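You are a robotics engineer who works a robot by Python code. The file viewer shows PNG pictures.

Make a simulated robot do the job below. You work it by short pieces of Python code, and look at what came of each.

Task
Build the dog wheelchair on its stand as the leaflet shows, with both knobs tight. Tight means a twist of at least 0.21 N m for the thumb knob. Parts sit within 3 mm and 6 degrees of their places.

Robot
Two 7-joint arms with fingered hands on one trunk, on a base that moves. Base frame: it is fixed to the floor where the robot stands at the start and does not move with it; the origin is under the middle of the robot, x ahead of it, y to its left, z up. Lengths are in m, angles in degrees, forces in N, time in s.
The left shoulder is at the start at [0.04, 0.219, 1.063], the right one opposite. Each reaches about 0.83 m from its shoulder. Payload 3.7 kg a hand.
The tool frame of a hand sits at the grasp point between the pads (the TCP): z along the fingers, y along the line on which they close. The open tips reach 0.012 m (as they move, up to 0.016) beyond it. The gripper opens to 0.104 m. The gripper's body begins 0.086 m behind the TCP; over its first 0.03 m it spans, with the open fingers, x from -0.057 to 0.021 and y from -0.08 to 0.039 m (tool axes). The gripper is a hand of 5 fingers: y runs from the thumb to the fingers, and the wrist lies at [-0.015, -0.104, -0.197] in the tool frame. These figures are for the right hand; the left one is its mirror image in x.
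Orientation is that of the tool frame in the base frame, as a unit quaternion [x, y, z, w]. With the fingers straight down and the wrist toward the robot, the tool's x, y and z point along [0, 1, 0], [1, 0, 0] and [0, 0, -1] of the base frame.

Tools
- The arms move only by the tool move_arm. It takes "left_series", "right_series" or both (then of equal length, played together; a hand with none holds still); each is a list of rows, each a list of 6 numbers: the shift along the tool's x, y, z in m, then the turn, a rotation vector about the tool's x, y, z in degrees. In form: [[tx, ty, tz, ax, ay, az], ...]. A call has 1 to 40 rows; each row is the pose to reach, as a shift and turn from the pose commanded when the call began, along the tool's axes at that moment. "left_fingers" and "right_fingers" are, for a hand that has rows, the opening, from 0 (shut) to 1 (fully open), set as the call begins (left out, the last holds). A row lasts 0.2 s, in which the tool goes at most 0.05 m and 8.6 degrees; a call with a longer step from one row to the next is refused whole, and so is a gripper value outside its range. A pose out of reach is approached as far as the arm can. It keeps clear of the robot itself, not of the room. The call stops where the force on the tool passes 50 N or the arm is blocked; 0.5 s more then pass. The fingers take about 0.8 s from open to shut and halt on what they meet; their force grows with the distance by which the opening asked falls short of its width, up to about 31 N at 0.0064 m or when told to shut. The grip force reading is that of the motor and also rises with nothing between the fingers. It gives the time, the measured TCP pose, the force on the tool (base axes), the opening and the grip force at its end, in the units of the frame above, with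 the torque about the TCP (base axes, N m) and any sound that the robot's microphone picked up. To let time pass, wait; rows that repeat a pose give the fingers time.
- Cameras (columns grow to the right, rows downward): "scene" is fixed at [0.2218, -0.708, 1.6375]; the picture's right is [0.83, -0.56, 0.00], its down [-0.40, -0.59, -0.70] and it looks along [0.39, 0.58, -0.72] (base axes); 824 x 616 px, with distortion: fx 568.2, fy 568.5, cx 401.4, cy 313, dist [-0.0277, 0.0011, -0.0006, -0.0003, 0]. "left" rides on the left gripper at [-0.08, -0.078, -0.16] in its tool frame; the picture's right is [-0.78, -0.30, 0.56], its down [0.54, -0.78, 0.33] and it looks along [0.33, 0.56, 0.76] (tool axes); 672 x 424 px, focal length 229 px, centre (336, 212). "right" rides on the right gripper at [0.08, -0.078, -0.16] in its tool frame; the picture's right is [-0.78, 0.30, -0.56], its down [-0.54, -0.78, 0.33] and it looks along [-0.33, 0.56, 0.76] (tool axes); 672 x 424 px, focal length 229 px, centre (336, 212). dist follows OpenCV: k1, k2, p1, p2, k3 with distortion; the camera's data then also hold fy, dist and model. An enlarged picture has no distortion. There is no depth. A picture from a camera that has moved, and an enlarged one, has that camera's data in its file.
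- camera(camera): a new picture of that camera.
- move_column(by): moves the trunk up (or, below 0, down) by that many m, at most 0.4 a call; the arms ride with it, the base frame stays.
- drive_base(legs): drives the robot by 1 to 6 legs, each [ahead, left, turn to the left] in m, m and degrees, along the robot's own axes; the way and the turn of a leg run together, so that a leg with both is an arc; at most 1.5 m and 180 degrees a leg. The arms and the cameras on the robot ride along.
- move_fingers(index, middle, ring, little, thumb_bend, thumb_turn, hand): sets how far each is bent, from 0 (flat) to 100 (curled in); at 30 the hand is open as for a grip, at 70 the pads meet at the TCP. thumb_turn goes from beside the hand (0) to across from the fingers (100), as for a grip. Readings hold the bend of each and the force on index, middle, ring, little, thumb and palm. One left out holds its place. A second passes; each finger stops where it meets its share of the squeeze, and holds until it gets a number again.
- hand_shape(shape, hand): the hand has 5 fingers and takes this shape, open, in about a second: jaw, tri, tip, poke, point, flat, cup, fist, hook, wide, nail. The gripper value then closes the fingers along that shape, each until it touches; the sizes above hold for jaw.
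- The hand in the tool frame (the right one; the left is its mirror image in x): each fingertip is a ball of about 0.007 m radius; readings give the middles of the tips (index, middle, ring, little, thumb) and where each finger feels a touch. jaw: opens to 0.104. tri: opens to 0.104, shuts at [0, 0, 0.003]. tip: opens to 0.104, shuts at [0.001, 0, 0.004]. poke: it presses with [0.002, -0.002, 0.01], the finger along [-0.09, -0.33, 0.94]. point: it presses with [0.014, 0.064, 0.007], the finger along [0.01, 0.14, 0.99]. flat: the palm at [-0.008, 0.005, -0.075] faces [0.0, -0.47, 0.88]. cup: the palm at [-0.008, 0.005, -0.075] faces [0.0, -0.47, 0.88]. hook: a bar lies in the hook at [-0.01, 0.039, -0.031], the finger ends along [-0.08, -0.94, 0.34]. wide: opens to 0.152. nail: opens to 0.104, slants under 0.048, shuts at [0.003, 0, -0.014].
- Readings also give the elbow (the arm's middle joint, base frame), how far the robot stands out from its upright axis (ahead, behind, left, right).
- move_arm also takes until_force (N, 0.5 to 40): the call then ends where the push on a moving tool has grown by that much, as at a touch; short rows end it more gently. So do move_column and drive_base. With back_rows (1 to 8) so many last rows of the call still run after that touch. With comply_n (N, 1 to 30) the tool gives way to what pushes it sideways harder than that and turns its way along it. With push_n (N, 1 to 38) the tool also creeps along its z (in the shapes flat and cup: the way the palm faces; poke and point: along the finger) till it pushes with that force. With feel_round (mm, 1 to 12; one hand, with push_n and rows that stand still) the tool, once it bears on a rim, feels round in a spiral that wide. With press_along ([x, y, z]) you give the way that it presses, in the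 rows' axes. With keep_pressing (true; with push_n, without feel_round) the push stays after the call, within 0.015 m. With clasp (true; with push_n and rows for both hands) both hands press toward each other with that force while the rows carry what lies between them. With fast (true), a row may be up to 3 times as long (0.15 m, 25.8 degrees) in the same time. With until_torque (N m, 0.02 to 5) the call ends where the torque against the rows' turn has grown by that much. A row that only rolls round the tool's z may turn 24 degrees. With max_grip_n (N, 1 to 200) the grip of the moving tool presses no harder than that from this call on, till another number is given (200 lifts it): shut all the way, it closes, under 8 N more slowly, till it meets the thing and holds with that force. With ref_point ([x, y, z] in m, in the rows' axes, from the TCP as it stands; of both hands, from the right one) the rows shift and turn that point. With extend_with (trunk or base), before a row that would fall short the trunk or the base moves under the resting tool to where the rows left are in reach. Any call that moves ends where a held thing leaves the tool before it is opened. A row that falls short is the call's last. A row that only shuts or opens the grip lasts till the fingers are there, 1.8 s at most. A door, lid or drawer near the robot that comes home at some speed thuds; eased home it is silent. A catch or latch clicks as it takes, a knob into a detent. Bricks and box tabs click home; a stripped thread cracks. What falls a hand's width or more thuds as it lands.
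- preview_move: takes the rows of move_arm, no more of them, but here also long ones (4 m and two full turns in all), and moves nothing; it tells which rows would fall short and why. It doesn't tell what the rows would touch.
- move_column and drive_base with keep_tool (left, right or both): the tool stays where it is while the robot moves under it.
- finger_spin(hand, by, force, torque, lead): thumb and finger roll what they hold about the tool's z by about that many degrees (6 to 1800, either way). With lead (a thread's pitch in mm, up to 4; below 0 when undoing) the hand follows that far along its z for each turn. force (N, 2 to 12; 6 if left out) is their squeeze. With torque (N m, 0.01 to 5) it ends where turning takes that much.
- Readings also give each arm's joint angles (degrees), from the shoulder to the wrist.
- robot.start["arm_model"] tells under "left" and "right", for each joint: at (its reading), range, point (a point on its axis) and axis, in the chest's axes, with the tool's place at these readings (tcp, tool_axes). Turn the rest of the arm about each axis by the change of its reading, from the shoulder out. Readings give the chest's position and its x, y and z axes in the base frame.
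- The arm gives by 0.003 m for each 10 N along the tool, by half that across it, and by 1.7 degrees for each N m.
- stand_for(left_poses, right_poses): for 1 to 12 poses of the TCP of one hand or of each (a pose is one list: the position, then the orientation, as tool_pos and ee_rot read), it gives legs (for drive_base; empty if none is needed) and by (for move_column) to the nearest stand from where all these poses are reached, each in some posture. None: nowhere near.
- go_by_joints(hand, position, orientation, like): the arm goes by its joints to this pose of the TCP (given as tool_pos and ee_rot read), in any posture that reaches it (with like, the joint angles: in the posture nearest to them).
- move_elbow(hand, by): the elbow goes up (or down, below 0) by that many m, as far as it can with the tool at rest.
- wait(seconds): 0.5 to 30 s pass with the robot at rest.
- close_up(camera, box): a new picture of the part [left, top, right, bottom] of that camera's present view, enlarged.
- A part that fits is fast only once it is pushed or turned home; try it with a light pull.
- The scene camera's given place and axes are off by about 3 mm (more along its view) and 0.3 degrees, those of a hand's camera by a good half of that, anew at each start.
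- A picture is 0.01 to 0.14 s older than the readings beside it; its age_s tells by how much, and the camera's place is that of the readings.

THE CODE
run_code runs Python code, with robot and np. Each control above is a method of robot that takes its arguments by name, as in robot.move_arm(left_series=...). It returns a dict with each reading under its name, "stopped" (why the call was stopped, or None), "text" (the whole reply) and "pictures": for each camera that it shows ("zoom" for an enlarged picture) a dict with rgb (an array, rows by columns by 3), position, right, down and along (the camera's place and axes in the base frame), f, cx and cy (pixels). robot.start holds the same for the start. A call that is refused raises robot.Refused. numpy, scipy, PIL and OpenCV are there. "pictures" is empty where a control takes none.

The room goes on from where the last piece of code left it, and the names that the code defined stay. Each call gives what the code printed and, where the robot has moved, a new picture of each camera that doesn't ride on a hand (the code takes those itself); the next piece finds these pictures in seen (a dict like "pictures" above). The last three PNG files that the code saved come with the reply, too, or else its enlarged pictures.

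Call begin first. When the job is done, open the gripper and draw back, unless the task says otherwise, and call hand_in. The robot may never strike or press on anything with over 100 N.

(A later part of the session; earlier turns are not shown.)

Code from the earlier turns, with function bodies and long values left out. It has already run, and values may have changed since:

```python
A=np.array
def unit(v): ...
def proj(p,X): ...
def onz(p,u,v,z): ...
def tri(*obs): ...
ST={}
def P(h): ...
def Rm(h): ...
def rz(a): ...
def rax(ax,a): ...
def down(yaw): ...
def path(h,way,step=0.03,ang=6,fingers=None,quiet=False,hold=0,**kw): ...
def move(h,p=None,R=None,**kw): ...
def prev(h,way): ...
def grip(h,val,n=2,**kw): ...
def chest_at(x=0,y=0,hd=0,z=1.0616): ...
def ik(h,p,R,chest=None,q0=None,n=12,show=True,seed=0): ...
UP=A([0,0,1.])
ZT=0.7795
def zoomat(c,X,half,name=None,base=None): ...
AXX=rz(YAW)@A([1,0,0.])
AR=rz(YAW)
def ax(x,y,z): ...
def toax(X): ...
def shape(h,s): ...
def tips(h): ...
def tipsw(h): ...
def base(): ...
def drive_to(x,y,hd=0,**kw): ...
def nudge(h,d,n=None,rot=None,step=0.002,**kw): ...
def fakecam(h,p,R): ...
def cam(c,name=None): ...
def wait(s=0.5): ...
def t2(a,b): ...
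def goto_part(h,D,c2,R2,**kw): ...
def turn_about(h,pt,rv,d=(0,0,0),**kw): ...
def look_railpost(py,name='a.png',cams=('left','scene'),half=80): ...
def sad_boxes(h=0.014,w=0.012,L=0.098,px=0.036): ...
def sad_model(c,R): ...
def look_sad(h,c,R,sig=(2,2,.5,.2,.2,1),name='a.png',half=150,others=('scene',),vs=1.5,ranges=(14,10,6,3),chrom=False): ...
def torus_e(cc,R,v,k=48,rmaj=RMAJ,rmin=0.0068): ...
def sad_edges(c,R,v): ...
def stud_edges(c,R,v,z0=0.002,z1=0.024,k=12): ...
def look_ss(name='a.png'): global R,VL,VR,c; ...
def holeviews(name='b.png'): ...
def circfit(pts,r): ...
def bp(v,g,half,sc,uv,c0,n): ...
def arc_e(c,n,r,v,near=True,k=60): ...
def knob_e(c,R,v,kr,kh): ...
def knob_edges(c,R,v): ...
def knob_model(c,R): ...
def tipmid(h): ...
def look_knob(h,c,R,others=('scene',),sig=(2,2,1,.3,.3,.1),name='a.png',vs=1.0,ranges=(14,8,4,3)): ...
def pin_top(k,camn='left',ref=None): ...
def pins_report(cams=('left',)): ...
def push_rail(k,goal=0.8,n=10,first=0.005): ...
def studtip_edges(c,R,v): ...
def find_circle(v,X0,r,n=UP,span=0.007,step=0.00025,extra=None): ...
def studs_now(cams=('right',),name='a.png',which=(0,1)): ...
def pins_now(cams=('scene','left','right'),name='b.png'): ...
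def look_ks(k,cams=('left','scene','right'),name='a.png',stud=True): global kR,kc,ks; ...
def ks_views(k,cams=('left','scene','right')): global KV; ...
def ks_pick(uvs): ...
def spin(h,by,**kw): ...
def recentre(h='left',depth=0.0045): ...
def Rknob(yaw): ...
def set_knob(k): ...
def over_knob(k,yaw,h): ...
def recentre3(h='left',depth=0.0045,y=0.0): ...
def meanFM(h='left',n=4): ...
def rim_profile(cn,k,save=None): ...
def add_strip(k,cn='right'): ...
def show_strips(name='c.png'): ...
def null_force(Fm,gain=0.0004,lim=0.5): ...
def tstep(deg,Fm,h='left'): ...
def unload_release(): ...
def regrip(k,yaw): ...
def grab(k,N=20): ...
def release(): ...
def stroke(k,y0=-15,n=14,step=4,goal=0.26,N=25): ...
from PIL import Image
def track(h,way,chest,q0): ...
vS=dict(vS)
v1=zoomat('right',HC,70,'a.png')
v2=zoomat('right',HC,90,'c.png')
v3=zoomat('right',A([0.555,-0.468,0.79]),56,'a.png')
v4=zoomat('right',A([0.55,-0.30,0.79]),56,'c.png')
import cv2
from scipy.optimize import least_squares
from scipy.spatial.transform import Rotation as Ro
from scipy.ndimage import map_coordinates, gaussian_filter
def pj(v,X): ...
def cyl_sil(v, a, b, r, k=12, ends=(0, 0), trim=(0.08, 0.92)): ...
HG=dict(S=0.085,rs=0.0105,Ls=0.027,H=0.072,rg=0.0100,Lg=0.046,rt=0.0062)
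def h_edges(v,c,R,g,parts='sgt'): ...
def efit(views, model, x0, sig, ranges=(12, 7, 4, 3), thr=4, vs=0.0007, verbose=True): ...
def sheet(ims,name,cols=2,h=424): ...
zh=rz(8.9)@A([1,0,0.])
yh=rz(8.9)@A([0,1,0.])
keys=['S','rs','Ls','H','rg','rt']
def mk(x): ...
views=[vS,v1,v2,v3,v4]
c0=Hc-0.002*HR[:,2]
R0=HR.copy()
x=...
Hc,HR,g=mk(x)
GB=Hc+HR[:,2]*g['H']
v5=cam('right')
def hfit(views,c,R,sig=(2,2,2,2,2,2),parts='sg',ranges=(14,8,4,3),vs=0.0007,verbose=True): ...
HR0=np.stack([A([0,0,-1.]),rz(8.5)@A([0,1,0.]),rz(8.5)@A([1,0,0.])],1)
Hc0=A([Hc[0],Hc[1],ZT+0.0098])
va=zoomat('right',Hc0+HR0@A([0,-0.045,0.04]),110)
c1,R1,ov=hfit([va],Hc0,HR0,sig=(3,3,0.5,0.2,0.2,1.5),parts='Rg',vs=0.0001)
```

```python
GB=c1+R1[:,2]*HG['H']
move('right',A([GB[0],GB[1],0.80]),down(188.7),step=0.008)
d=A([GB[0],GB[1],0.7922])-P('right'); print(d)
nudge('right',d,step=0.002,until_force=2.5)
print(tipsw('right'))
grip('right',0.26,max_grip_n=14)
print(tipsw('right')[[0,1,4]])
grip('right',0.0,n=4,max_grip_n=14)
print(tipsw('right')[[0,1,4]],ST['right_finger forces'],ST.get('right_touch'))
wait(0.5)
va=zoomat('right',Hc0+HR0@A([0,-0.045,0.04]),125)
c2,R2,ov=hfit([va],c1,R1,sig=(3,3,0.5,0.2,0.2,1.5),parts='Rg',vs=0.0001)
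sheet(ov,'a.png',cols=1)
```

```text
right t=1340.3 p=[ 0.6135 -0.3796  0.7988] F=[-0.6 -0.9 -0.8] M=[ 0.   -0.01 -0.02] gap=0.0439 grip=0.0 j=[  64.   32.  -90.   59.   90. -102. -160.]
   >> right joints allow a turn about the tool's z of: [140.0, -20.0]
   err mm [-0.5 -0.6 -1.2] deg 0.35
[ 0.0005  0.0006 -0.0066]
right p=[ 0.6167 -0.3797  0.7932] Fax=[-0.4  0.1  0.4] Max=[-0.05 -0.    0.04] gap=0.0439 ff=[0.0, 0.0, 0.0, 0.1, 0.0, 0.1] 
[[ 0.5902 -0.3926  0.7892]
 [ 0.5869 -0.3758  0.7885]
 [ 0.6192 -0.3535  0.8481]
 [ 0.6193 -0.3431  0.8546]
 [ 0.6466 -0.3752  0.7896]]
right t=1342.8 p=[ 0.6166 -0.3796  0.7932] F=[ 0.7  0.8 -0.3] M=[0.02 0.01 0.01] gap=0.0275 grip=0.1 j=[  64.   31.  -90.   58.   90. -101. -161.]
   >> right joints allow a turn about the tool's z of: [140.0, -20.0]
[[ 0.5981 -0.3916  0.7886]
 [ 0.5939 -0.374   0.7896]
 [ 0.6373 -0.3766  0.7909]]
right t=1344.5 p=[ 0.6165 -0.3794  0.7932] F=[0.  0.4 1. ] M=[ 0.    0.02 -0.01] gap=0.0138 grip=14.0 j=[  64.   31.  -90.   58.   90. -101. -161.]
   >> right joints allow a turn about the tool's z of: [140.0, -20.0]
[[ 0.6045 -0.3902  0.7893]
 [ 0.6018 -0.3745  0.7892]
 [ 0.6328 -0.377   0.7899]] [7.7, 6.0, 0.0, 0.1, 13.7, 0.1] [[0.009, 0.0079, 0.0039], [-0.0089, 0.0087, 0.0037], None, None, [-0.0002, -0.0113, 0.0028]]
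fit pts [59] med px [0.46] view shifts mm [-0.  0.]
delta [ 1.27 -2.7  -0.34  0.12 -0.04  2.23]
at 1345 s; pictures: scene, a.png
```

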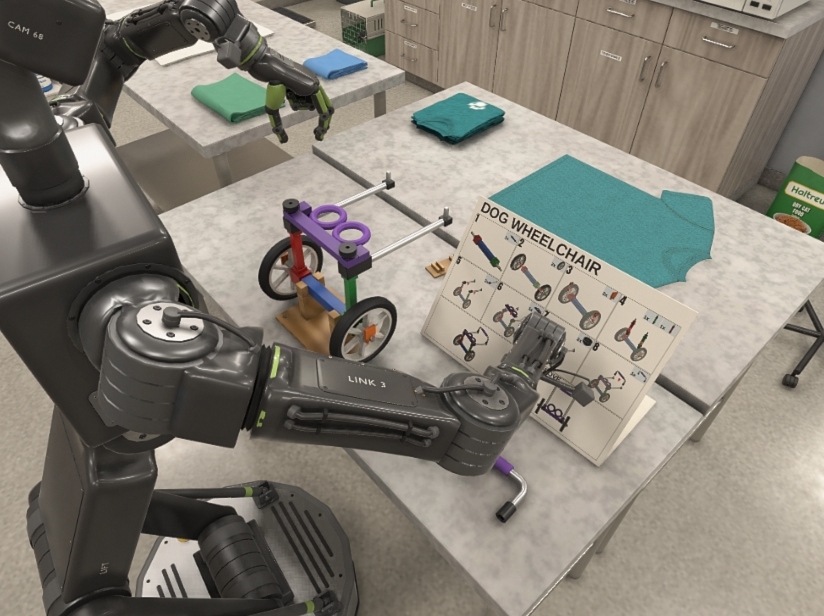

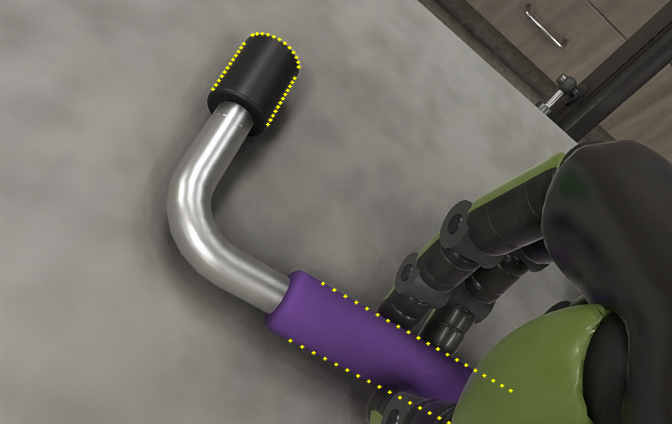

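```python
def setD(h,c,R): return (Rm(h).T@(c-P(h)),Rm(h).T@R)
def getD(h,D): return P(h)+Rm(h)@D[0], Rm(h)@D[1]
DH=setD('right',c2,R2)
nudge('right',UP*0.015,step=0.003)
wait(0.5)
print(ST['right_finger forces'],ST.get('right_touch'),ST['right_finger_gap'])
c,R=getD('right',DH)
va=zoomat('right',c+R@A([0,-0.045,0.04]),125)
vb=zoomat('scene',c+R@A([0,-0.045,0.04]),69)
c3,R3,ov=hfit([va,vb],c,R,sig=(2,2,2,3,5,1.5),parts=['Rg','R'],vs=0.001)
sheet(ov,'a.png',cols=2)
```

```text
right p=[ 0.6159 -0.3795  0.8067] Fax=[ 0.4  0.8 -1.1] Max=[ 0.01 -0.04  0.  ] gap=0.0136 ff=[7.8, 5.7, 0.0, 0.1, 13.4, 0.0] 
[8.1, 5.5, 0.0, 0.0, 13.7, 0.0] [[0.0087, 0.0088, 0.004], [-0.0081, 0.0086, 0.0035], None, None, [0.0014, -0.0113, 0.0041]] 0.0135
fit pts [59, 36] med px [0.21, 0.24] view shifts mm [-0.4 -0.2 -0.6 -0.7]
delta [ 0.66  2.36  0.91 -0.81 -1.92 -1.71]
at 1347 s; pictures: scene, a.png
```

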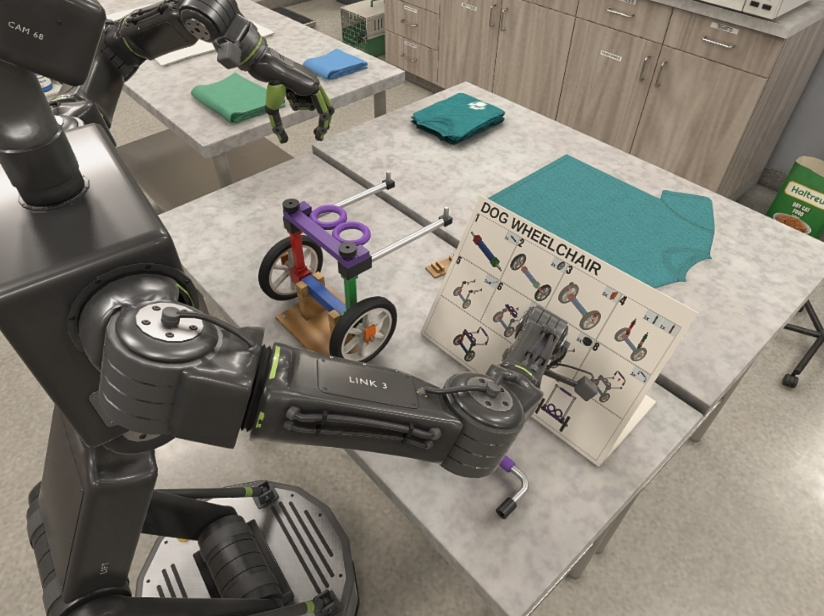

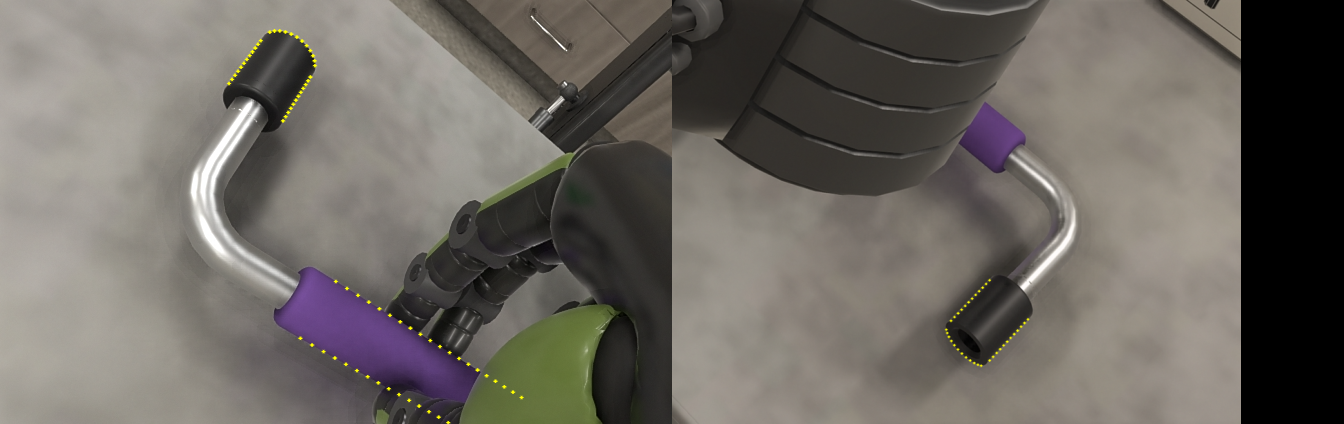

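```python
DH=setD('right',c3,R3)
b=rz(8.5)@A([0,1,0.]); Rp=down(188.5)
way=[(A([0.616,-0.38,0.84]),Rp),(A([0.625,-0.375,0.89]),rax(b,-15)@Rp),(A([0.645,-0.36,0.95]),rax(b,-35)@Rp),(A([0.68,-0.33,1.02]),rax(b,-55)@Rp),(A([0.72,-0.29,1.09]),rax(b,-75)@Rp),(A([0.75,-0.26,1.14]),rax(b,-90)@Rp)]
ch=chest_at(*base()[:2],0,ST['chest position'][2])
q=track('right',way,ch,ST['right_joint angles'])
print(prev('right',way))
```

```text
[ 0.616 -0.38   0.84 ] [  75.   33. -103.   64.  102. -100. -158.] margin 14
[ 0.625 -0.375  0.89 ] [  81.   45. -100.   86.   97.  -91. -148.] margin 24
[ 0.645 -0.36   0.95 ] [  85.   54.  -96.  104.   86.  -83. -137.] margin 32
[ 0.68 -0.33  1.02] [  89.   56.  -92.  115.   74.  -76. -128.] margin 29
[ 0.72 -0.29  1.09] [  91.   53.  -90.  120.   57.  -71. -116.] margin 24
[ 0.75 -0.26  1.14] [  90.   49.  -88.  120.   42.  -70. -109.] margin 24
every row is in reach
right fingertips at the last pose, as now bent (base frame): [[0.757, -0.269, 1.128], [0.754, -0.252, 1.127], [0.684, -0.245, 1.145], [0.676, -0.234, 1.146], [0.755, -0.261, 1.157]]
{'stopped': None, 'text': 'every row is in reach\nright fingertips at the last pose, as now bent (base frame): [[0.757, -0.269, 1.128], [0.754, -0.252, 1.127], [0.684, -0.245, 1.145], [0.676, -0.234, 1.146], [0.755, -0.261, 1.157]]', 'every row is in reach': '', 'right fingertips at the last pose, as now bent (base frame)': [[0.757, -0.269, 1.128], [0.754, -0.252, 1.127], [0.684, -0.245, 1.145], [0.676, -0.234, 1.146], [0.755, -0.261, 1.157]], 'pictures': {}}
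at 1347 s; pictures: scene
```

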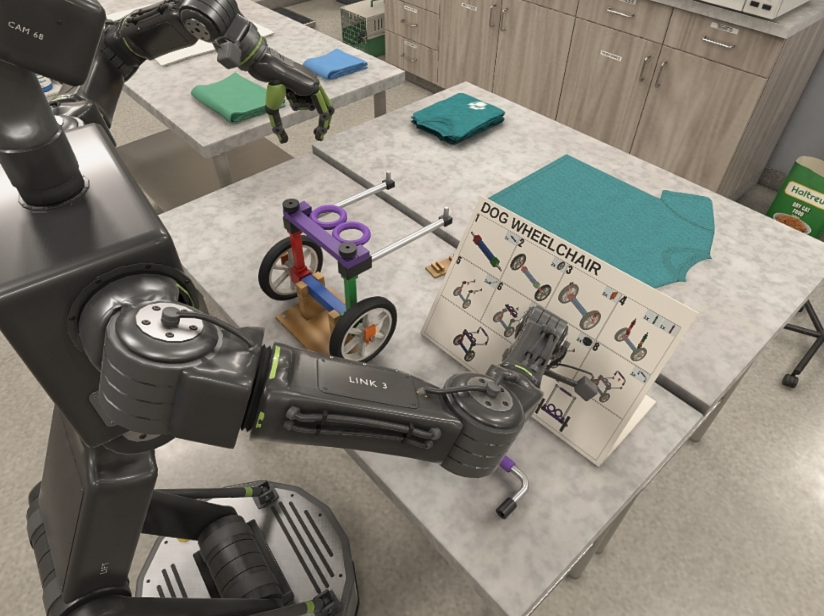

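```python
path('right',way[:3],step=0.012,ang=3)
print(ST['right_finger forces'],ST.get('right_touch'),ST['right_finger_gap'])
if ST['right_grip_force']>10 and ST['right_finger_gap']>0.011 and not ST['stopped']:
    path('right',way[3:],step=0.015,ang=3)
    print(ST['right_finger forces'],ST.get('right_touch'),ST['right_finger_gap'])
wait(0.5)
c,R=getD('right',DH)
va=zoomat('right',c+R@A([0,-0.045,0.04]),125)
vb=zoomat('scene',c+R@A([0,0,0.04]),90)
c3,R3,ov=hfit([va,vb],c,R,sig=(2,2,2,3,5,2),parts=['Rg','sg'],vs=0.001)
sheet(ov,'a.png',cols=2)
```

```text
right t=1350.2 p=[ 0.6462 -0.3607  0.9517] F=[ 0.  -0.5 -1.1] M=[0.   0.   0.04] gap=0.0135 grip=13.7 j=[  75.   54.  -83.  105.   82.  -89. -138.]
   >> right joints allow a turn about the tool's z of: [120.0, -100.0]
[8.2, 5.7, 0.0, 0.1, 13.5, 0.0] [[0.008, 0.0082, 0.0039], [-0.0082, 0.0092, 0.0044], None, None, [0.0013, -0.0109, 0.0047]] 0.0135
right t=1354.6 p=[ 0.7506 -0.2578  1.1401] F=[ 1.  -0.1 -1. ] M=[-0.01 -0.02 -0.02] gap=0.0139 grip=13.7 j=[  80.   48.  -77.  121.   40.  -75. -114.]
   >> right joints allow a turn about the tool's z of: [300.0, -110.0]
[9.0, 5.7, 0.0, 0.0, 13.9, 0.0] [[0.0079, 0.0089, 0.004], [-0.0077, 0.0084, 0.0033], None, None, [0.0012, -0.0111, 0.0043]] 0.0139
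fit pts [62, 93] med px [0.26, 0.74] view shifts mm [-0.3 -0.1 -0.5 -0. ]
delta [ 0.74  1.14 -1.05  0.34 -0.04 -2.11]
at 1355 s; pictures: scene, a.png
```

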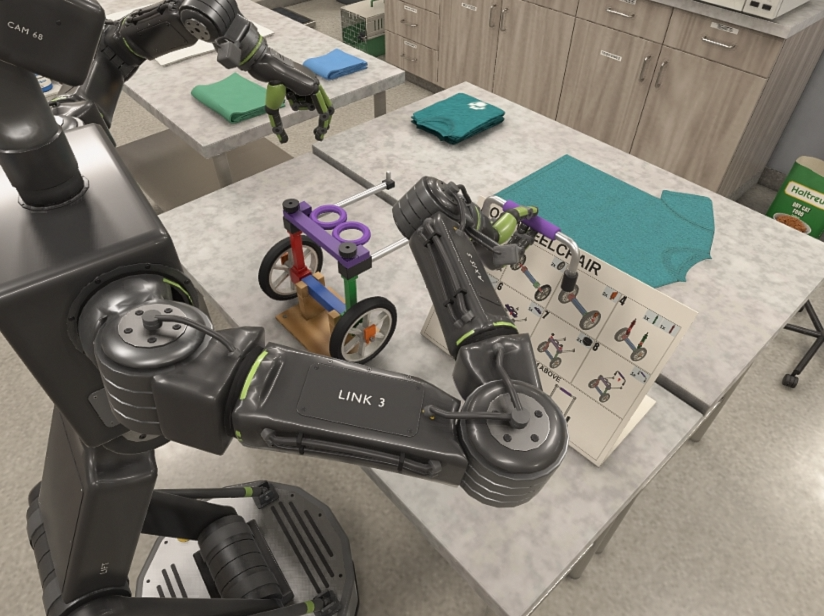

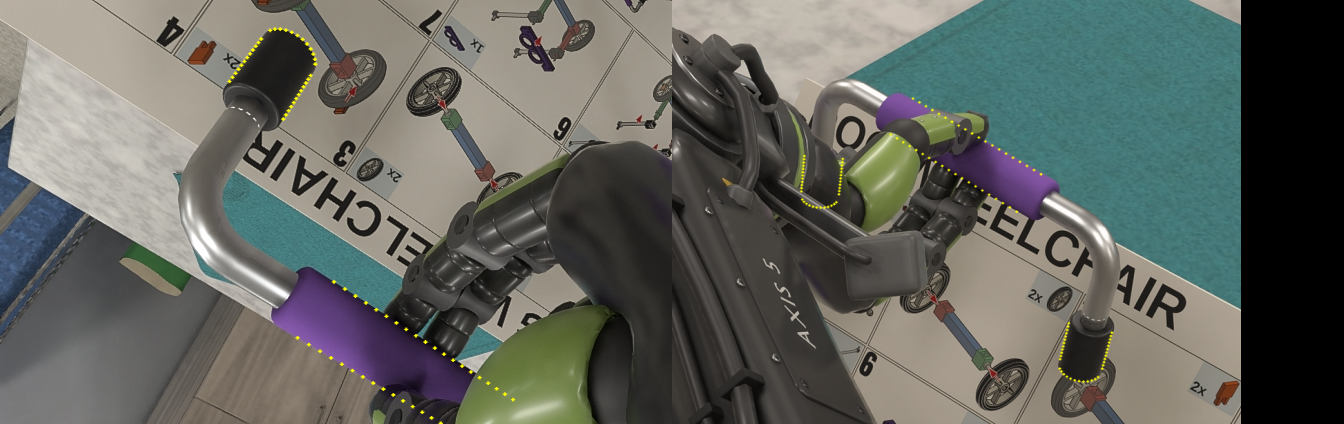

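```python
c3,R3,ov=hfit([va,vb],c,R,sig=(2,2,2,3,5,2),parts=['Rg','Rg'],vs=0.001)
DH=setD('right',c3,R3)
drive_to(0.16,0.15,0)
print(base(),P('right'),P('left'),ST['stands out'])
pR=ax(0.233,0.084,0.149); pG=ax(0.232,-0.0845,0.150); print(pR,pG)
ch=chest_at(*base()[:2],0,ST['chest position'][2])
for yaw in (-55,-70,-85):
  for tl in (15,25,35):
    R=down(yaw); R=rax(R[:,0],-tl)@R
    if R[:,2]@down(yaw)[:,1]<0: R=rax(down(yaw)[:,0],tl)@down(yaw)
    C=ax(0.17,0.29,0.225); p=C-R@A([-0.08,-0.078,-0.16])
    fc=fakecam('left',p,R)
    s=ik('left',p,R,ch,q0=np.array(ST['left_joint angles']),n=1,show=False)
    print(yaw,tl,'tcp ax',np.round(toax(p),3),'uv',np.round(proj(fc,pR)),np.round(proj(fc,pG)),np.round(s[0]) if s else None)
cam('left','a.png');
```

```text
fit pts [61, 70] med px [0.3, 0.51] view shifts mm [-0.3 -0.3 -0.8 -0. ]
delta [-0.82  1.12 -1.09  0.46  1.24 -0.79]
base [ 0.1608  0.1549 -0.3   ] None
[ 0.1608  0.1549 -0.3   ] [ 0.7326 -0.0112  1.1421] [0.5571 0.3596 1.1705] [0.588, 0.285, 0.575, 0.51]
[0.764  0.1434 1.0135] [ 0.7837 -0.0239  1.0145]
-55 15 tcp ax [0.295 0.224 0.091] uv [396.  61.] [412. -14.] [ 65.  31. -63.  60.  99. -48. -45.]
-55 25 tcp ax [0.305 0.205 0.113] uv [421. 103.] [438.  38.] [ 63.  31. -61.  60. 109. -42. -53.]
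-55 35 tcp ax [0.314 0.19  0.139] uv [447. 141.] [463.  83.] [ 59.  30. -52.  60. 114. -40. -62.]
-70 15 tcp ax [0.274 0.194 0.091] uv [341. 107.] [344.  48.] [ 65.  24. -57.  51. 103. -61. -62.]
-70 25 tcp ax [0.279 0.173 0.113] uv [367. 143.] [372.  91.] [ 64.  25. -56.  51. 113. -57. -68.]
-70 35 tcp ax [0.283 0.156 0.139] uv [391. 178.] [397. 129.] [ 59.  22. -45.  51. 114. -58. -73.]
-85 15 tcp ax [0.246 0.17  0.091] uv [297. 151.] [292. 100.] [ 68.  20. -60.  44. 109. -71. -75.]
-85 25 tcp ax [0.245 0.149 0.113] uv [322. 182.] [321. 136.] [ 67.  20. -59.  44. 120. -69. -80.]
-85 35 tcp ax [0.244 0.132 0.139] uv [345. 213.] [346. 169.] [ 64.  18. -51.  43. 123. -70. -83.]
at 1358 s; pictures: scene, a.png
```

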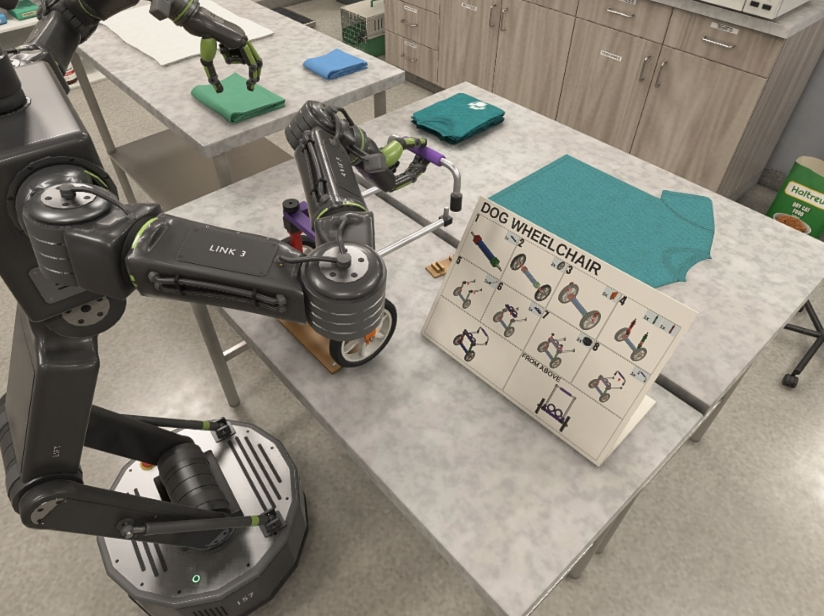

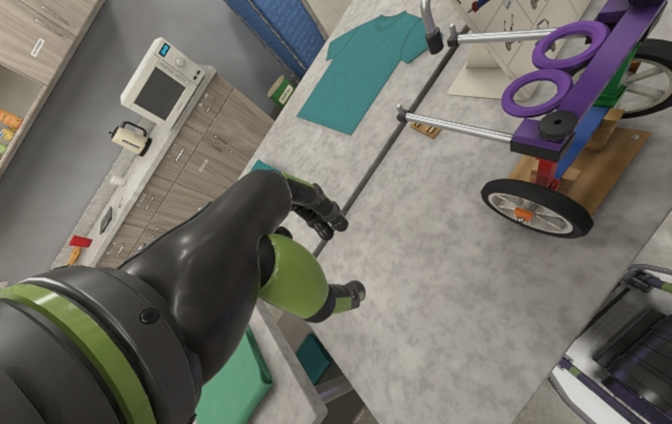

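```python
yaw,tl=-55,33
R=down(yaw); R=rax(R[:,0],-tl)@R
if R[:,2]@down(yaw)[:,1]<0: R=rax(down(yaw)[:,0],tl)@down(yaw)
C=ax(0.17,0.29,0.225); p=C-R@A([-0.08,-0.078,-0.16])
path('left',[(A([0.72,0.33,1.12]),rax(down(-40)[:,0],-15 if R[:,2]@down(yaw)[:,1]>0 and (rax(down(-40)[:,0],-15)@down(-40))[:,2]@down(-40)[:,1]>0 else 15)@down(-40)),(p,R)],step=0.02,ang=5)
pm=(pR+pG)/2; yh=unit((pR-pG)*A([1,1,0])); HT=np.stack([np.cross(yh,UP),yh,UP],1)
print(np.round(HT,3),np.round(getD('right',DH)[1],3))
goto_part('right',DH,pm+UP*0.045,HT,step=0.012,ang=3)
wait(0.5)
cam('left','a.png');cam('right','b.png');
```

```text
left t=1361.6 p=[0.8291 0.2576 0.9986] F=[-0.7  1.   0.4] M=[0. 0. 0.] gap=0.0397 grip=0.0 j=[ 60.  32. -54.  63. 112. -40. -58.]
   >> left joints allow a turn about the tool's z of: [40.0, -10.0]
[[ 0.993 -0.117  0.   ]
 [ 0.117  0.993  0.   ]
 [-0.    -0.     1.   ]] [[ 0.994 -0.11  -0.007]
 [ 0.11   0.994 -0.001]
 [ 0.007  0.001  1.   ]]
Traceback (most recent call last):
  File "code237", line 8, in <module>
    goto_part('right',DH,pm+UP*0.045,HT,step=0.012,ang=3)
    ~~~~~~~~~^^^^^^^^^^^^^^^^^^^^^^^^^^^^^^^^^^^^^^^^^^^^
  File "code122", line 6, in goto_part
    Rt=R2@D[h][1].T; pt=c2-Rt@D[h][0]
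          ~^^^
TypeError: tuple indices must be integers or slices, not str
at 1362 s; pictures: scene
```

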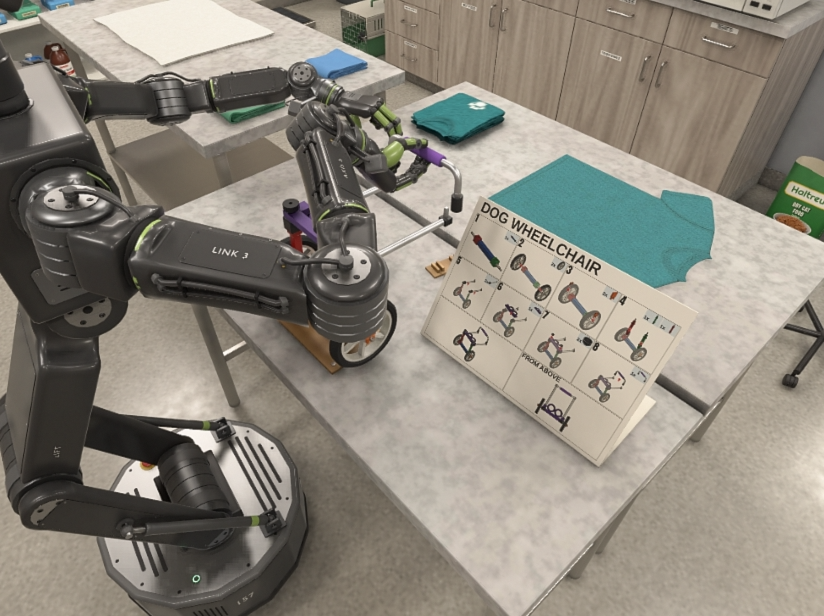

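```python
goto_part('right',{'right':DH},pm+UP*0.05,HT,step=0.012,ang=3)
goto_part('right',{'right':DH},pm+UP*0.02,HT,step=0.008,ang=3)
wait(0.5)
print(ST['right_elbow'],ST['left_elbow'])
cam('left','a.png');cam('right','b.png');
```

```text
right t=1363.5 p=[0.7707 0.059  1.1405] F=[ 0.4 -1.1 -0.6] M=[ 0.02 -0.03 -0.01] gap=0.012 grip=14.3 j=[  82.   34.  -78.  109.   38.  -77. -113.]
   >> right joints allow a turn about the tool's z of: [230.0, -140.0]
   err mm [-0.6  0.1  2.5] deg 0.4
right t=1365.0 p=[0.7736 0.0586 1.1081] F=[ 0.  -0.4 -0.7] M=[0.03 0.01 0.02] gap=0.012 grip=13.6 j=[  79.   34.  -80.  108.   35.  -75. -112.]
   >> right joints allow a turn about the tool's z of: [240.0, -140.0]
   err mm [ 2.3 -0.3  0.1] deg 0.42
[0.4691, -0.2294, 1.1868] [0.4513, 0.5216, 1.1029]
at 1365 s; pictures: scene, a.png, b.png
```

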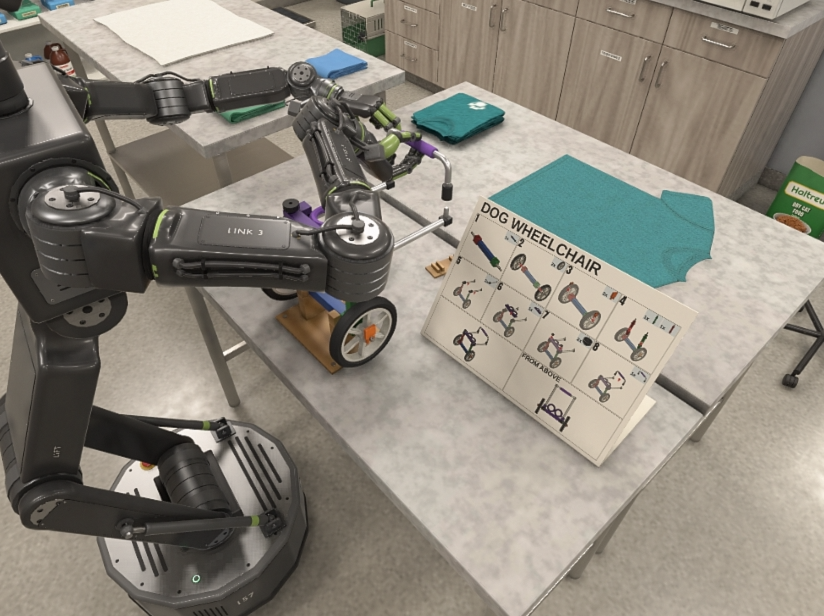

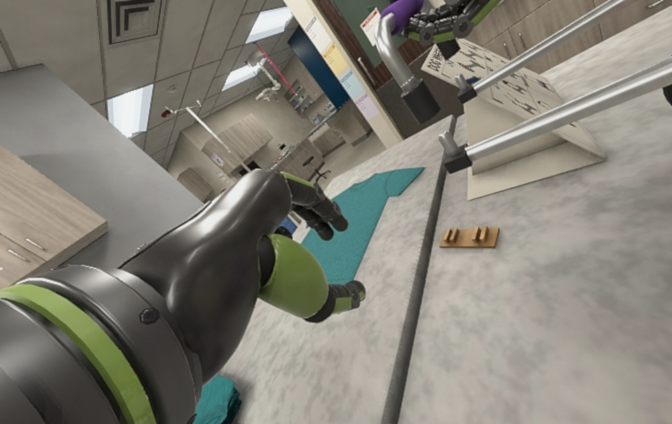

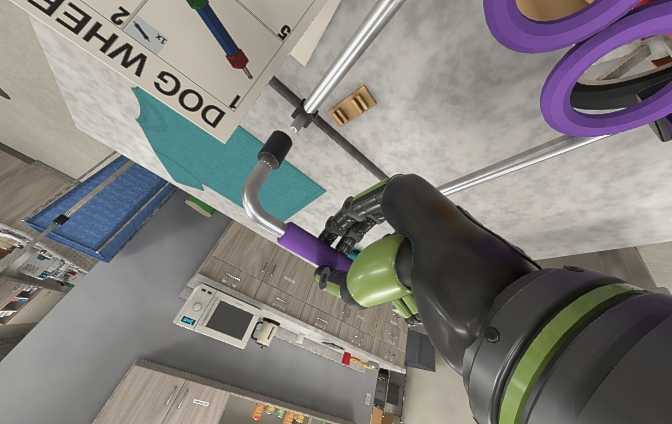

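```python
print(ST['right_finger forces'],ST.get('right_touch'),ST['right_finger_gap'],tips('right')[[0,1,4]])
def hviews():
    c,R=getD('right',DH)
    return dict(lR=zoomat('left',pR+UP*0.012,56), lG=zoomat('left',pG+UP*0.012,56), rG=zoomat('right',pG+UP*0.012,56), sG=zoomat('scene',(pG*0.7+pR*0.3)+UP*0.03,69), rB=zoomat('right',c+R@A([0,-0.045,0.04]),125))
V=hviews()
sheet([V[k]['rgb'] for k in ('lR','lG','rG','sG')],'a.png')
Image.fromarray(V['rB']['rgb']).save('b.png')
```

```text
[8.9, 5.2, 0.0, 0.1, 13.3, 0.0] [[0.0104, 0.0077, 0.0044], [-0.0101, 0.0095, 0.0054], None, None, [0.0014, -0.0123, 0.0041]] 0.0121 [[ 0.0104  0.0122  0.0041]
 [-0.0092  0.0125  0.0047]
 [ 0.0014 -0.0165  0.0035]]
at 1365 s; pictures: a.png, b.png
```

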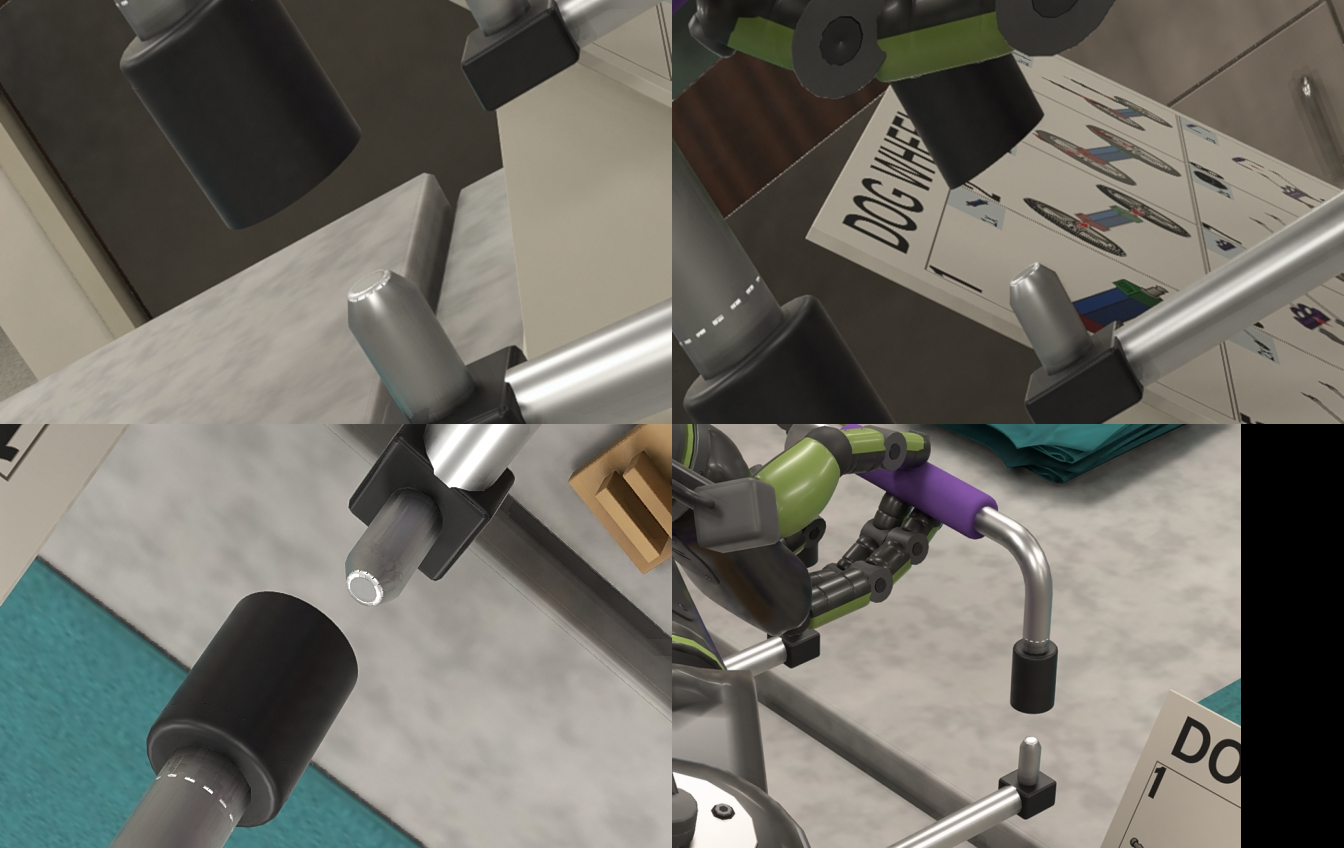

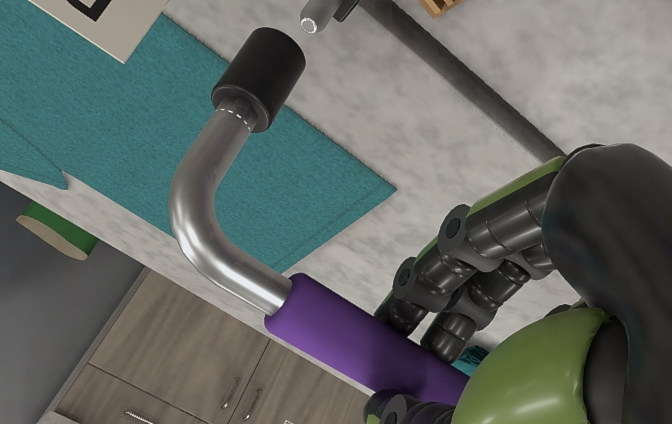

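```python
PG=dict(r=0.0045,L=0.020,ta=0.005,rt=0.0023)
def pin_edges(v,top,up=UP):
    e1=cyl_sil(v,top-up*(PG['L']-0.004),top-up*(PG['ta']+0.0005),PG['r'],k=10,trim=(0,1))
    # cone flanks and the far rim of the tip
    C=np.array(v['position']); w=C-top; w=unit(w-(w@up)*up); u=np.cross(up,w); Pn=[];O=[];T=[]
    for ph in np.radians(np.linspace(-70,70,8)):
        o=-np.cos(ph)*w+np.sin(ph)*u; Pn.append(top+PG['rt']*o);O.append(up);T.append(np.cross(up,o))
    return [np.concatenate([a,np.array(b)]) for a,b in zip(e1,(Pn,O,T))]
def jfit(V,c,R,pR,pG,use,sigp=1.0,ranges=(10,6,4,3),sigh=(2,2,2,1.5,2,1.5),pins=True):
    ks=list(use); views=[V[k] for k in ks]
    def f(x): return c+x[:3]*1e-3,Ro.from_rotvec(np.radians(x[3:6])).as_matrix()@R,pR+x[6:9]*1e-3+x[12:15]*1e-3,pG+x[9:12]*1e-3+x[12:15]*1e-3
    def model(x,v,i):
        cc,RR,a,b=f(x); parts,pn=use[ks[i]]
        E=[h_edges(v,cc,RR,HG,parts=parts)]
        if pins and 'R' in pn: E.append(pin_edges(v,a))
        if pins and 'G' in pn: E.append(pin_edges(v,b))
        return [np.concatenate(z) for z in zip(*E)]
    x,ov=efit(views,model,[0]*15,list(sigh)+[sigp]*6+[2,2,2],ranges=ranges,vs=0.0008,thr=2.0)
    cc,RR,a,b=f(x)
    sR=cc+RR[:,1]*HG['S']; sG=cc-RR[:,1]*HG['S']
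    print('x',np.round(x,2))
    print('socket-pin (ax mm) red',np.round(AR.T@(sR-a)*1e3,2),'green',np.round(AR.T@(sG-b)*1e3,2),'pin spacing',round(np.linalg.norm(a-b)*1e3,1))
    print('handle up in ax',np.round(np.degrees(AR.T@RR[:,2])[:2],2),'deg; pins',np.round(toax(a),4),np.round(toax(b),4))
    return cc,RR,a,b,ov
s=613/424
X,err=tri((V['lG'],353,272),(V['rG'],365,164),(V['sG'],359*s,316*s)); print('green top',X,err,pG)
print('red',onz(V['lR'],369,285,X[2]),pR, proj(V['lR'],pR))
c,R=getD('right',DH)
USE=dict(lR=('L','R'),lG=('R','G'),rG=('R','G'),sG=('Rg','G'),rB=('Rg',''))
c4,R4,ov=hfit([V[k] for k in USE],c,R,parts=[USE[k][0] for k in USE],ranges=(24,14,8,4,3),sig=(3,3,3,2,3,2),vs=0.001)
sheet(ov,'a.png')
```

```text
green top [ 0.785  -0.0239  1.0134] [0.7818 0.5917 0.4671] [ 0.7837 -0.0239  1.0145]
red [0.7654 0.1427 1.0134] [0.764  0.1434 1.0135] [376.7835 282.8042]
fit pts [33, 21, 36, 68, 62] med px [0.35, 0.64, 0.97, 0.5, 0.29] view shifts mm [-1.   0.3 -2.1  0.6  0.  -1.2 -1.   0.1  0.  -1.3]
delta [-0.02 -2.23  1.61 -1.71  0.39 -1.46]
at 1365 s; pictures: a.png
```

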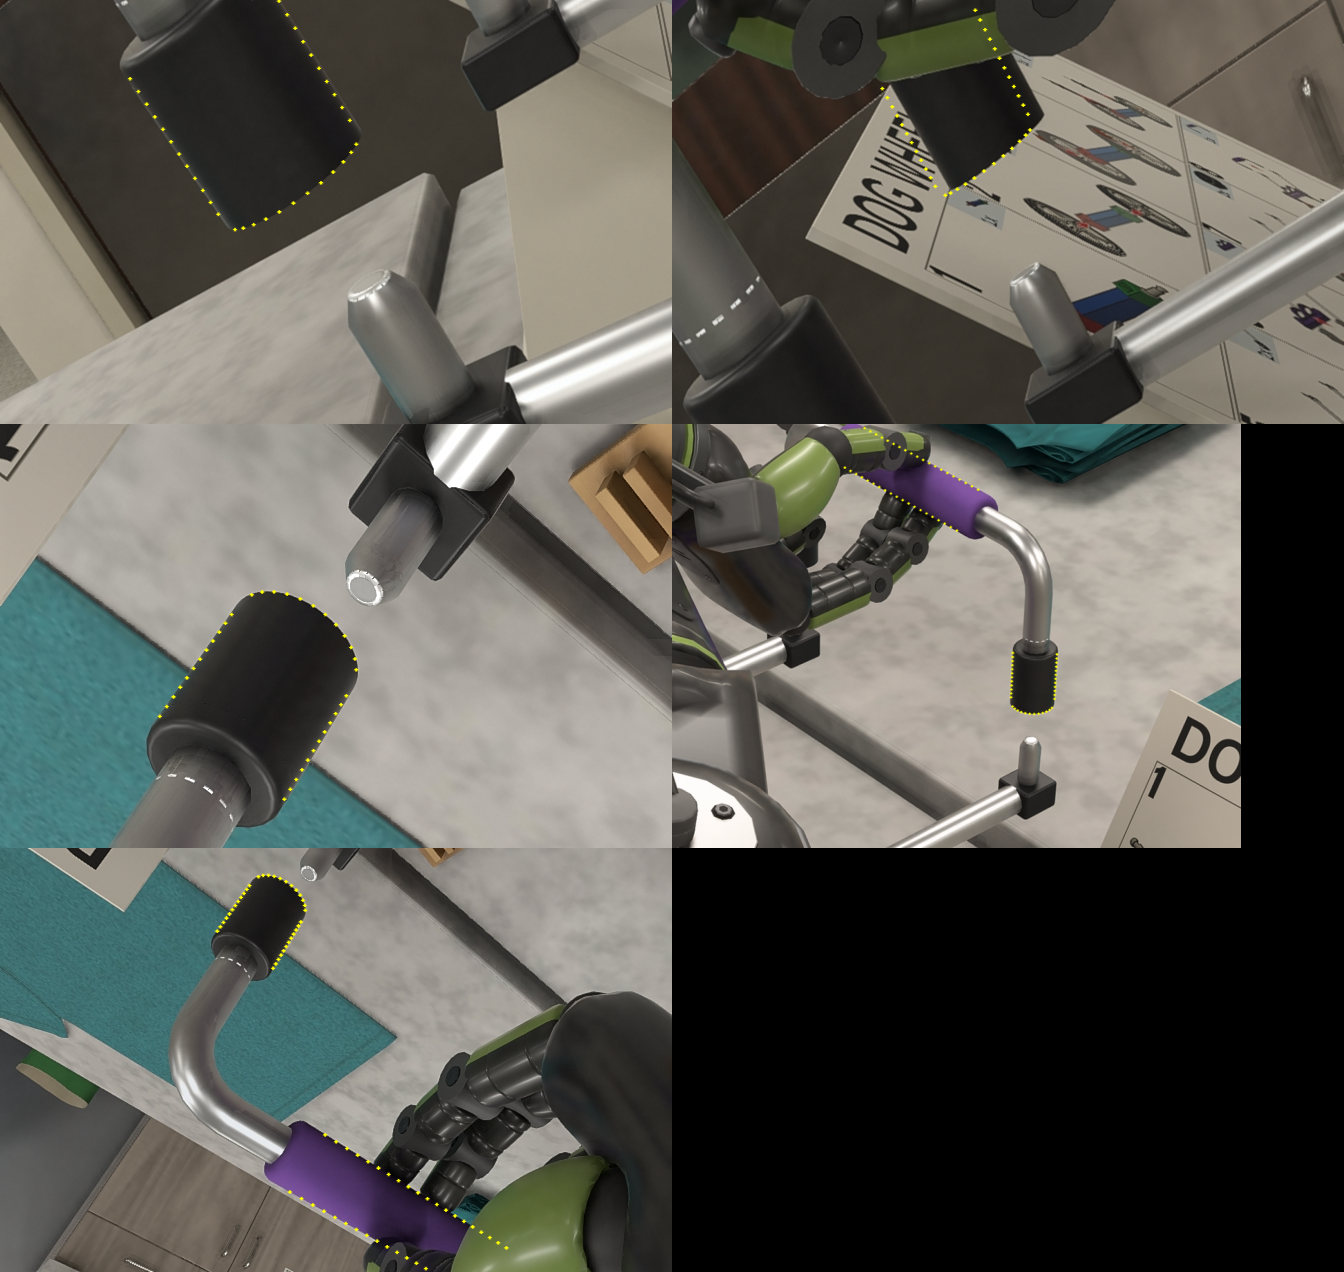

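```python
HG['rs']=0.00985
def efit2(views,model,x0,sig,grp,pts=None,ranges=(12,7,4,3),thr=2.5,vs=0.001,verbose=True):
    x0=np.array(x0,float); sig=np.array(sig,float); n=len(x0); ng=max(grp)+1; y=np.zeros(n+3*ng)
    ims=[gaussian_filter(v['rgb'].astype(float),(0.8,0.8,0)) for v in views]
    sh=lambda y,i: vs*y[n+3*grp[i]:n+3*grp[i]+3]
    def pr(y,i):
        Pn,O,T=model(x0+y[:n]*sig,views[i],i); return Pn+sh(y,i),O,T
    for rg in ranges:
        obs=[]
        for i,v in enumerate(views):
            Pn,O,T=pr(y,i); uv=pj(v,Pn); t=pj(v,Pn+T*1e-4)-uv; t/=np.linalg.norm(t,axis=1)[:,None]; nn=np.stack([-t[:,1],t[:,0]],1)
            H,W=ims[i].shape[:2]; s=np.arange(-rg-1,rg+1.01,0.25)
            Q=uv[:,None,:]+s[None,:,None]*nn[:,None,:]
            I=np.stack([sum(map_coordinates(ims[i][...,ch],[Q[...,1]+k*t[:,1:2],Q[...,0]+k*t[:,0:1]],order=1,mode='nearest') for k in (-1.5,0,1.5))/3 for ch in range(3)],-1)
            G=np.linalg.norm(I[:,8:]-I[:,:-8],axis=-1)/2; ss=s[4:-4]
            j=np.argmax(G*np.exp(-0.5*(ss/(1.2*rg))**2),1); g=G[np.arange(len(j)),j]
            ok=(g>thr)&(uv[:,0]>3)&(uv[:,0]<W-4)&(uv[:,1]>3)&(uv[:,1]<H-4)&(j>0)&(j<len(ss)-1)
            obs.append((uv+ss[j][:,None]*nn,nn,ok))
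        def res(y):
            r=np.concatenate([((pj(views[i],pr(y,i)[0])-o[0])*o[1]).sum(1)[o[2]] for i,o in enumerate(obs)])
            sc=max(1.0,rg/4); r=np.sign(r)*np.sqrt(np.log1p((r/sc)**2))
            e=[(pj(views[i],X+sh(y,i))[0]-np.array(uv))/0.8 for i,X,uv in pts(x0+y[:n]*sig)] if pts else [np.zeros(0)]
            return np.concatenate([r*0.7,y]+e)
        y=least_squares(res,y).x
    if verbose: print('fit pts',[int(o[2].sum()) for o in obs],'med px',[round(float(np.median(np.abs(((pj(views[i],pr(y,i)[0])-o[0])*o[1]).sum(1)[o[2]]))),2) if o[2].any() else None for i,o in enumerate(obs)],'cam shifts mm',np.round(y[n:]*vs*1e3,1))
    ov=[]
    for i,v in enumerate(views):
        im=v['rgb'].copy()
        for u,w in pj(v,pr(y,i)[0]):
            if abs(u)<2000 and abs(w)<2000: cv2.circle(im,(int(round(u*16)),int(round(w*16))),20,(255,255,0),-1,cv2.LINE_AA,4)
        if pts:
            for k,X,uv in pts(x0+y[:n]*sig):
                if k==i: u,w=pj(v,X+sh(y,i))[0]; cv2.circle(im,(int(round(u*16)),int(round(w*16))),30,(255,0,0),-1,cv2.LINE_AA,4)
        ov.append(im)
    return x0+y[:n]*sig,ov
def jfit(V,c,R,pR,pG,use,picks,sigp=0.7,ranges=(16,10,6,4,3),sigh=(2,2,2,1.5,2,1.5),pins=False):
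    ks=list(use); views=[V[k] for k in ks]; grp=['lrs'.index(k[0]) for k in ks]
    def f(x): return c+x[:3]*1e-3,Ro.from_rotvec(np.radians(x[3:6])).as_matrix()@R,pR+x[6:9]*1e-3+x[12:15]*1e-3,pG+x[9:12]*1e-3+x[12:15]*1e-3
    def model(x,v,i):
        cc,RR,a,b=f(x); parts,pn=use[ks[i]]
        E=[h_edges(v,cc,RR,HG,parts=parts)]
        if pins and 'R' in pn: E.append(pin_edges(v,a))
        if pins and 'G' in pn: E.append(pin_edges(v,b))
        return [np.concatenate(z) for z in zip(*E)]
    def pts(x):
        cc,RR,a,b=f(x); return [(ks.index(k),a if w=='R' else b,uv) for k,w,uv in picks]
    x,ov=efit2(views,model,[0]*15,list(sigh)+[sigp]*6+[2,2,2],grp,pts if picks else None,ranges=ranges)
    cc,RR,a,b=f(x)
    sR=cc+RR[:,1]*HG['S']; sG=cc-RR[:,1]*HG['S']
    print('x',np.round(x,2))
    print('socket-pin (ax mm) red',np.round(AR.T@(sR-a)*1e3,2),'green',np.round(AR.T@(sG-b)*1e3,2),'pin spacing',round(np.linalg.norm(a-b)*1e3,1))
    print('handle up in ax',np.round(np.degrees(AR.T@RR[:,2])[:2],2),'deg; pins',np.round(toax(a),4),np.round(toax(b),4))
    return cc,RR,a,b,ov
picks=[('lR','R',(369,285)),('lG','G',(353,272)),('rG','G',(365,164)),('sG','G',(359*s,316*s))]
U0={k:v for k,v in USE.items()}
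c5,R5,a5,b5,ov=jfit(V,c4,R4,pR,pG,U0,picks)
sheet(ov[:4],'a.png')
```

```text
fit pts [33, 34, 36, 71, 64] med px [0.38, 0.61, 0.25, 0.32, 0.25] cam shifts mm [ 0.3  0.1  0.9  0.5 -0.5 -1.2 -0.5  0.4  0. ]
x [ 0.06 -0.09 -0.25 -0.23 -0.03 -0.39 -0.32 -0.26  0.31  0.46  0.27 -0.44  1.14  0.06 -1.07]
socket-pin (ax mm) red [ 2.61 -1.77 18.59] green [-3.84 -3.47 24.05] pin spacing 168.1
handle up in ax [0.98 1.88] deg; pins [0.2338 0.0837 0.1482] [ 0.2336 -0.0844  0.1485]
at 1365 s; pictures: a.png
```

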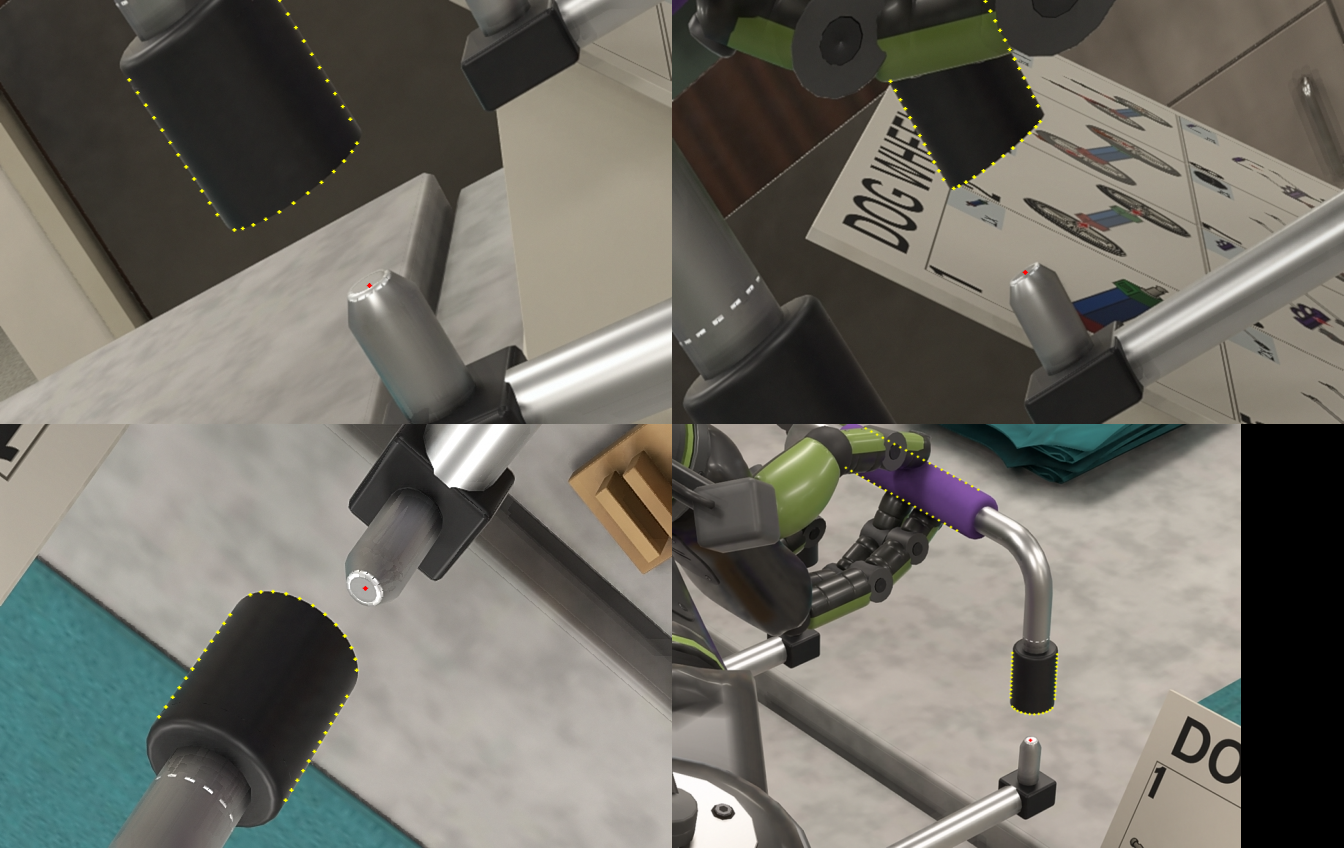

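```python
pR,pG=a5,b5
def htarget(hgt,dy=0.0):
    yh=unit(pR-pG); up=unit(UP+np.radians(1.0)*AXX); up=unit(up-(up@yh)*yh)
    return (pR+pG)/2+up*hgt+yh*dy, np.stack([np.cross(yh,up),yh,up],1)
def hcorrect(c,R,ct,Rt,**kw):
    rv=np.degrees(Ro.from_matrix(Rt@R.T).as_rotvec()); dR=Rt@R.T
    d=(ct+dR@(P('right')-c))-P('right')
    print('shift mm',np.round(d*1e3,2),'rot',np.round(rv,2))
    return d,rv
DH=setD('right',c5,R5)
d,rv=hcorrect(c5,R5,*htarget(0.007,0.0003))
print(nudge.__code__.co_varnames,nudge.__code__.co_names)
nudge('right',d,rot=rv,step=0.002)
wait(0.5)
c,R=getD('right',DH); print('pred',np.round(AR.T@(c-(pR+pG)/2)*1e3,2),np.round(np.degrees(Ro.from_matrix(R@htarget(0)[1].T).as_rotvec()),2))
V=hviews()
sheet([V[k]['rgb'] for k in ('lR','lG','rG','sG')],'a.png')
```

```text
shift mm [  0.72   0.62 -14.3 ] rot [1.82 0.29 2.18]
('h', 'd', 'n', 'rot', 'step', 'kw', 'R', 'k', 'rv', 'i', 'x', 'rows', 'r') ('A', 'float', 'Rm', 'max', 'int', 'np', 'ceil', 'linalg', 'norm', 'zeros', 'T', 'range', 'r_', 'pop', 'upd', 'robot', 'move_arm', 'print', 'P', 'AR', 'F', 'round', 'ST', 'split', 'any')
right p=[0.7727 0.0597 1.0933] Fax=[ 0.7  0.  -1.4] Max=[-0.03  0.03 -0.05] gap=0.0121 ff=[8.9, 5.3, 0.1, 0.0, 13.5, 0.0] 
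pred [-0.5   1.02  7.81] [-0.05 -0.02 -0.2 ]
at 1368 s; pictures: scene, a.png
```

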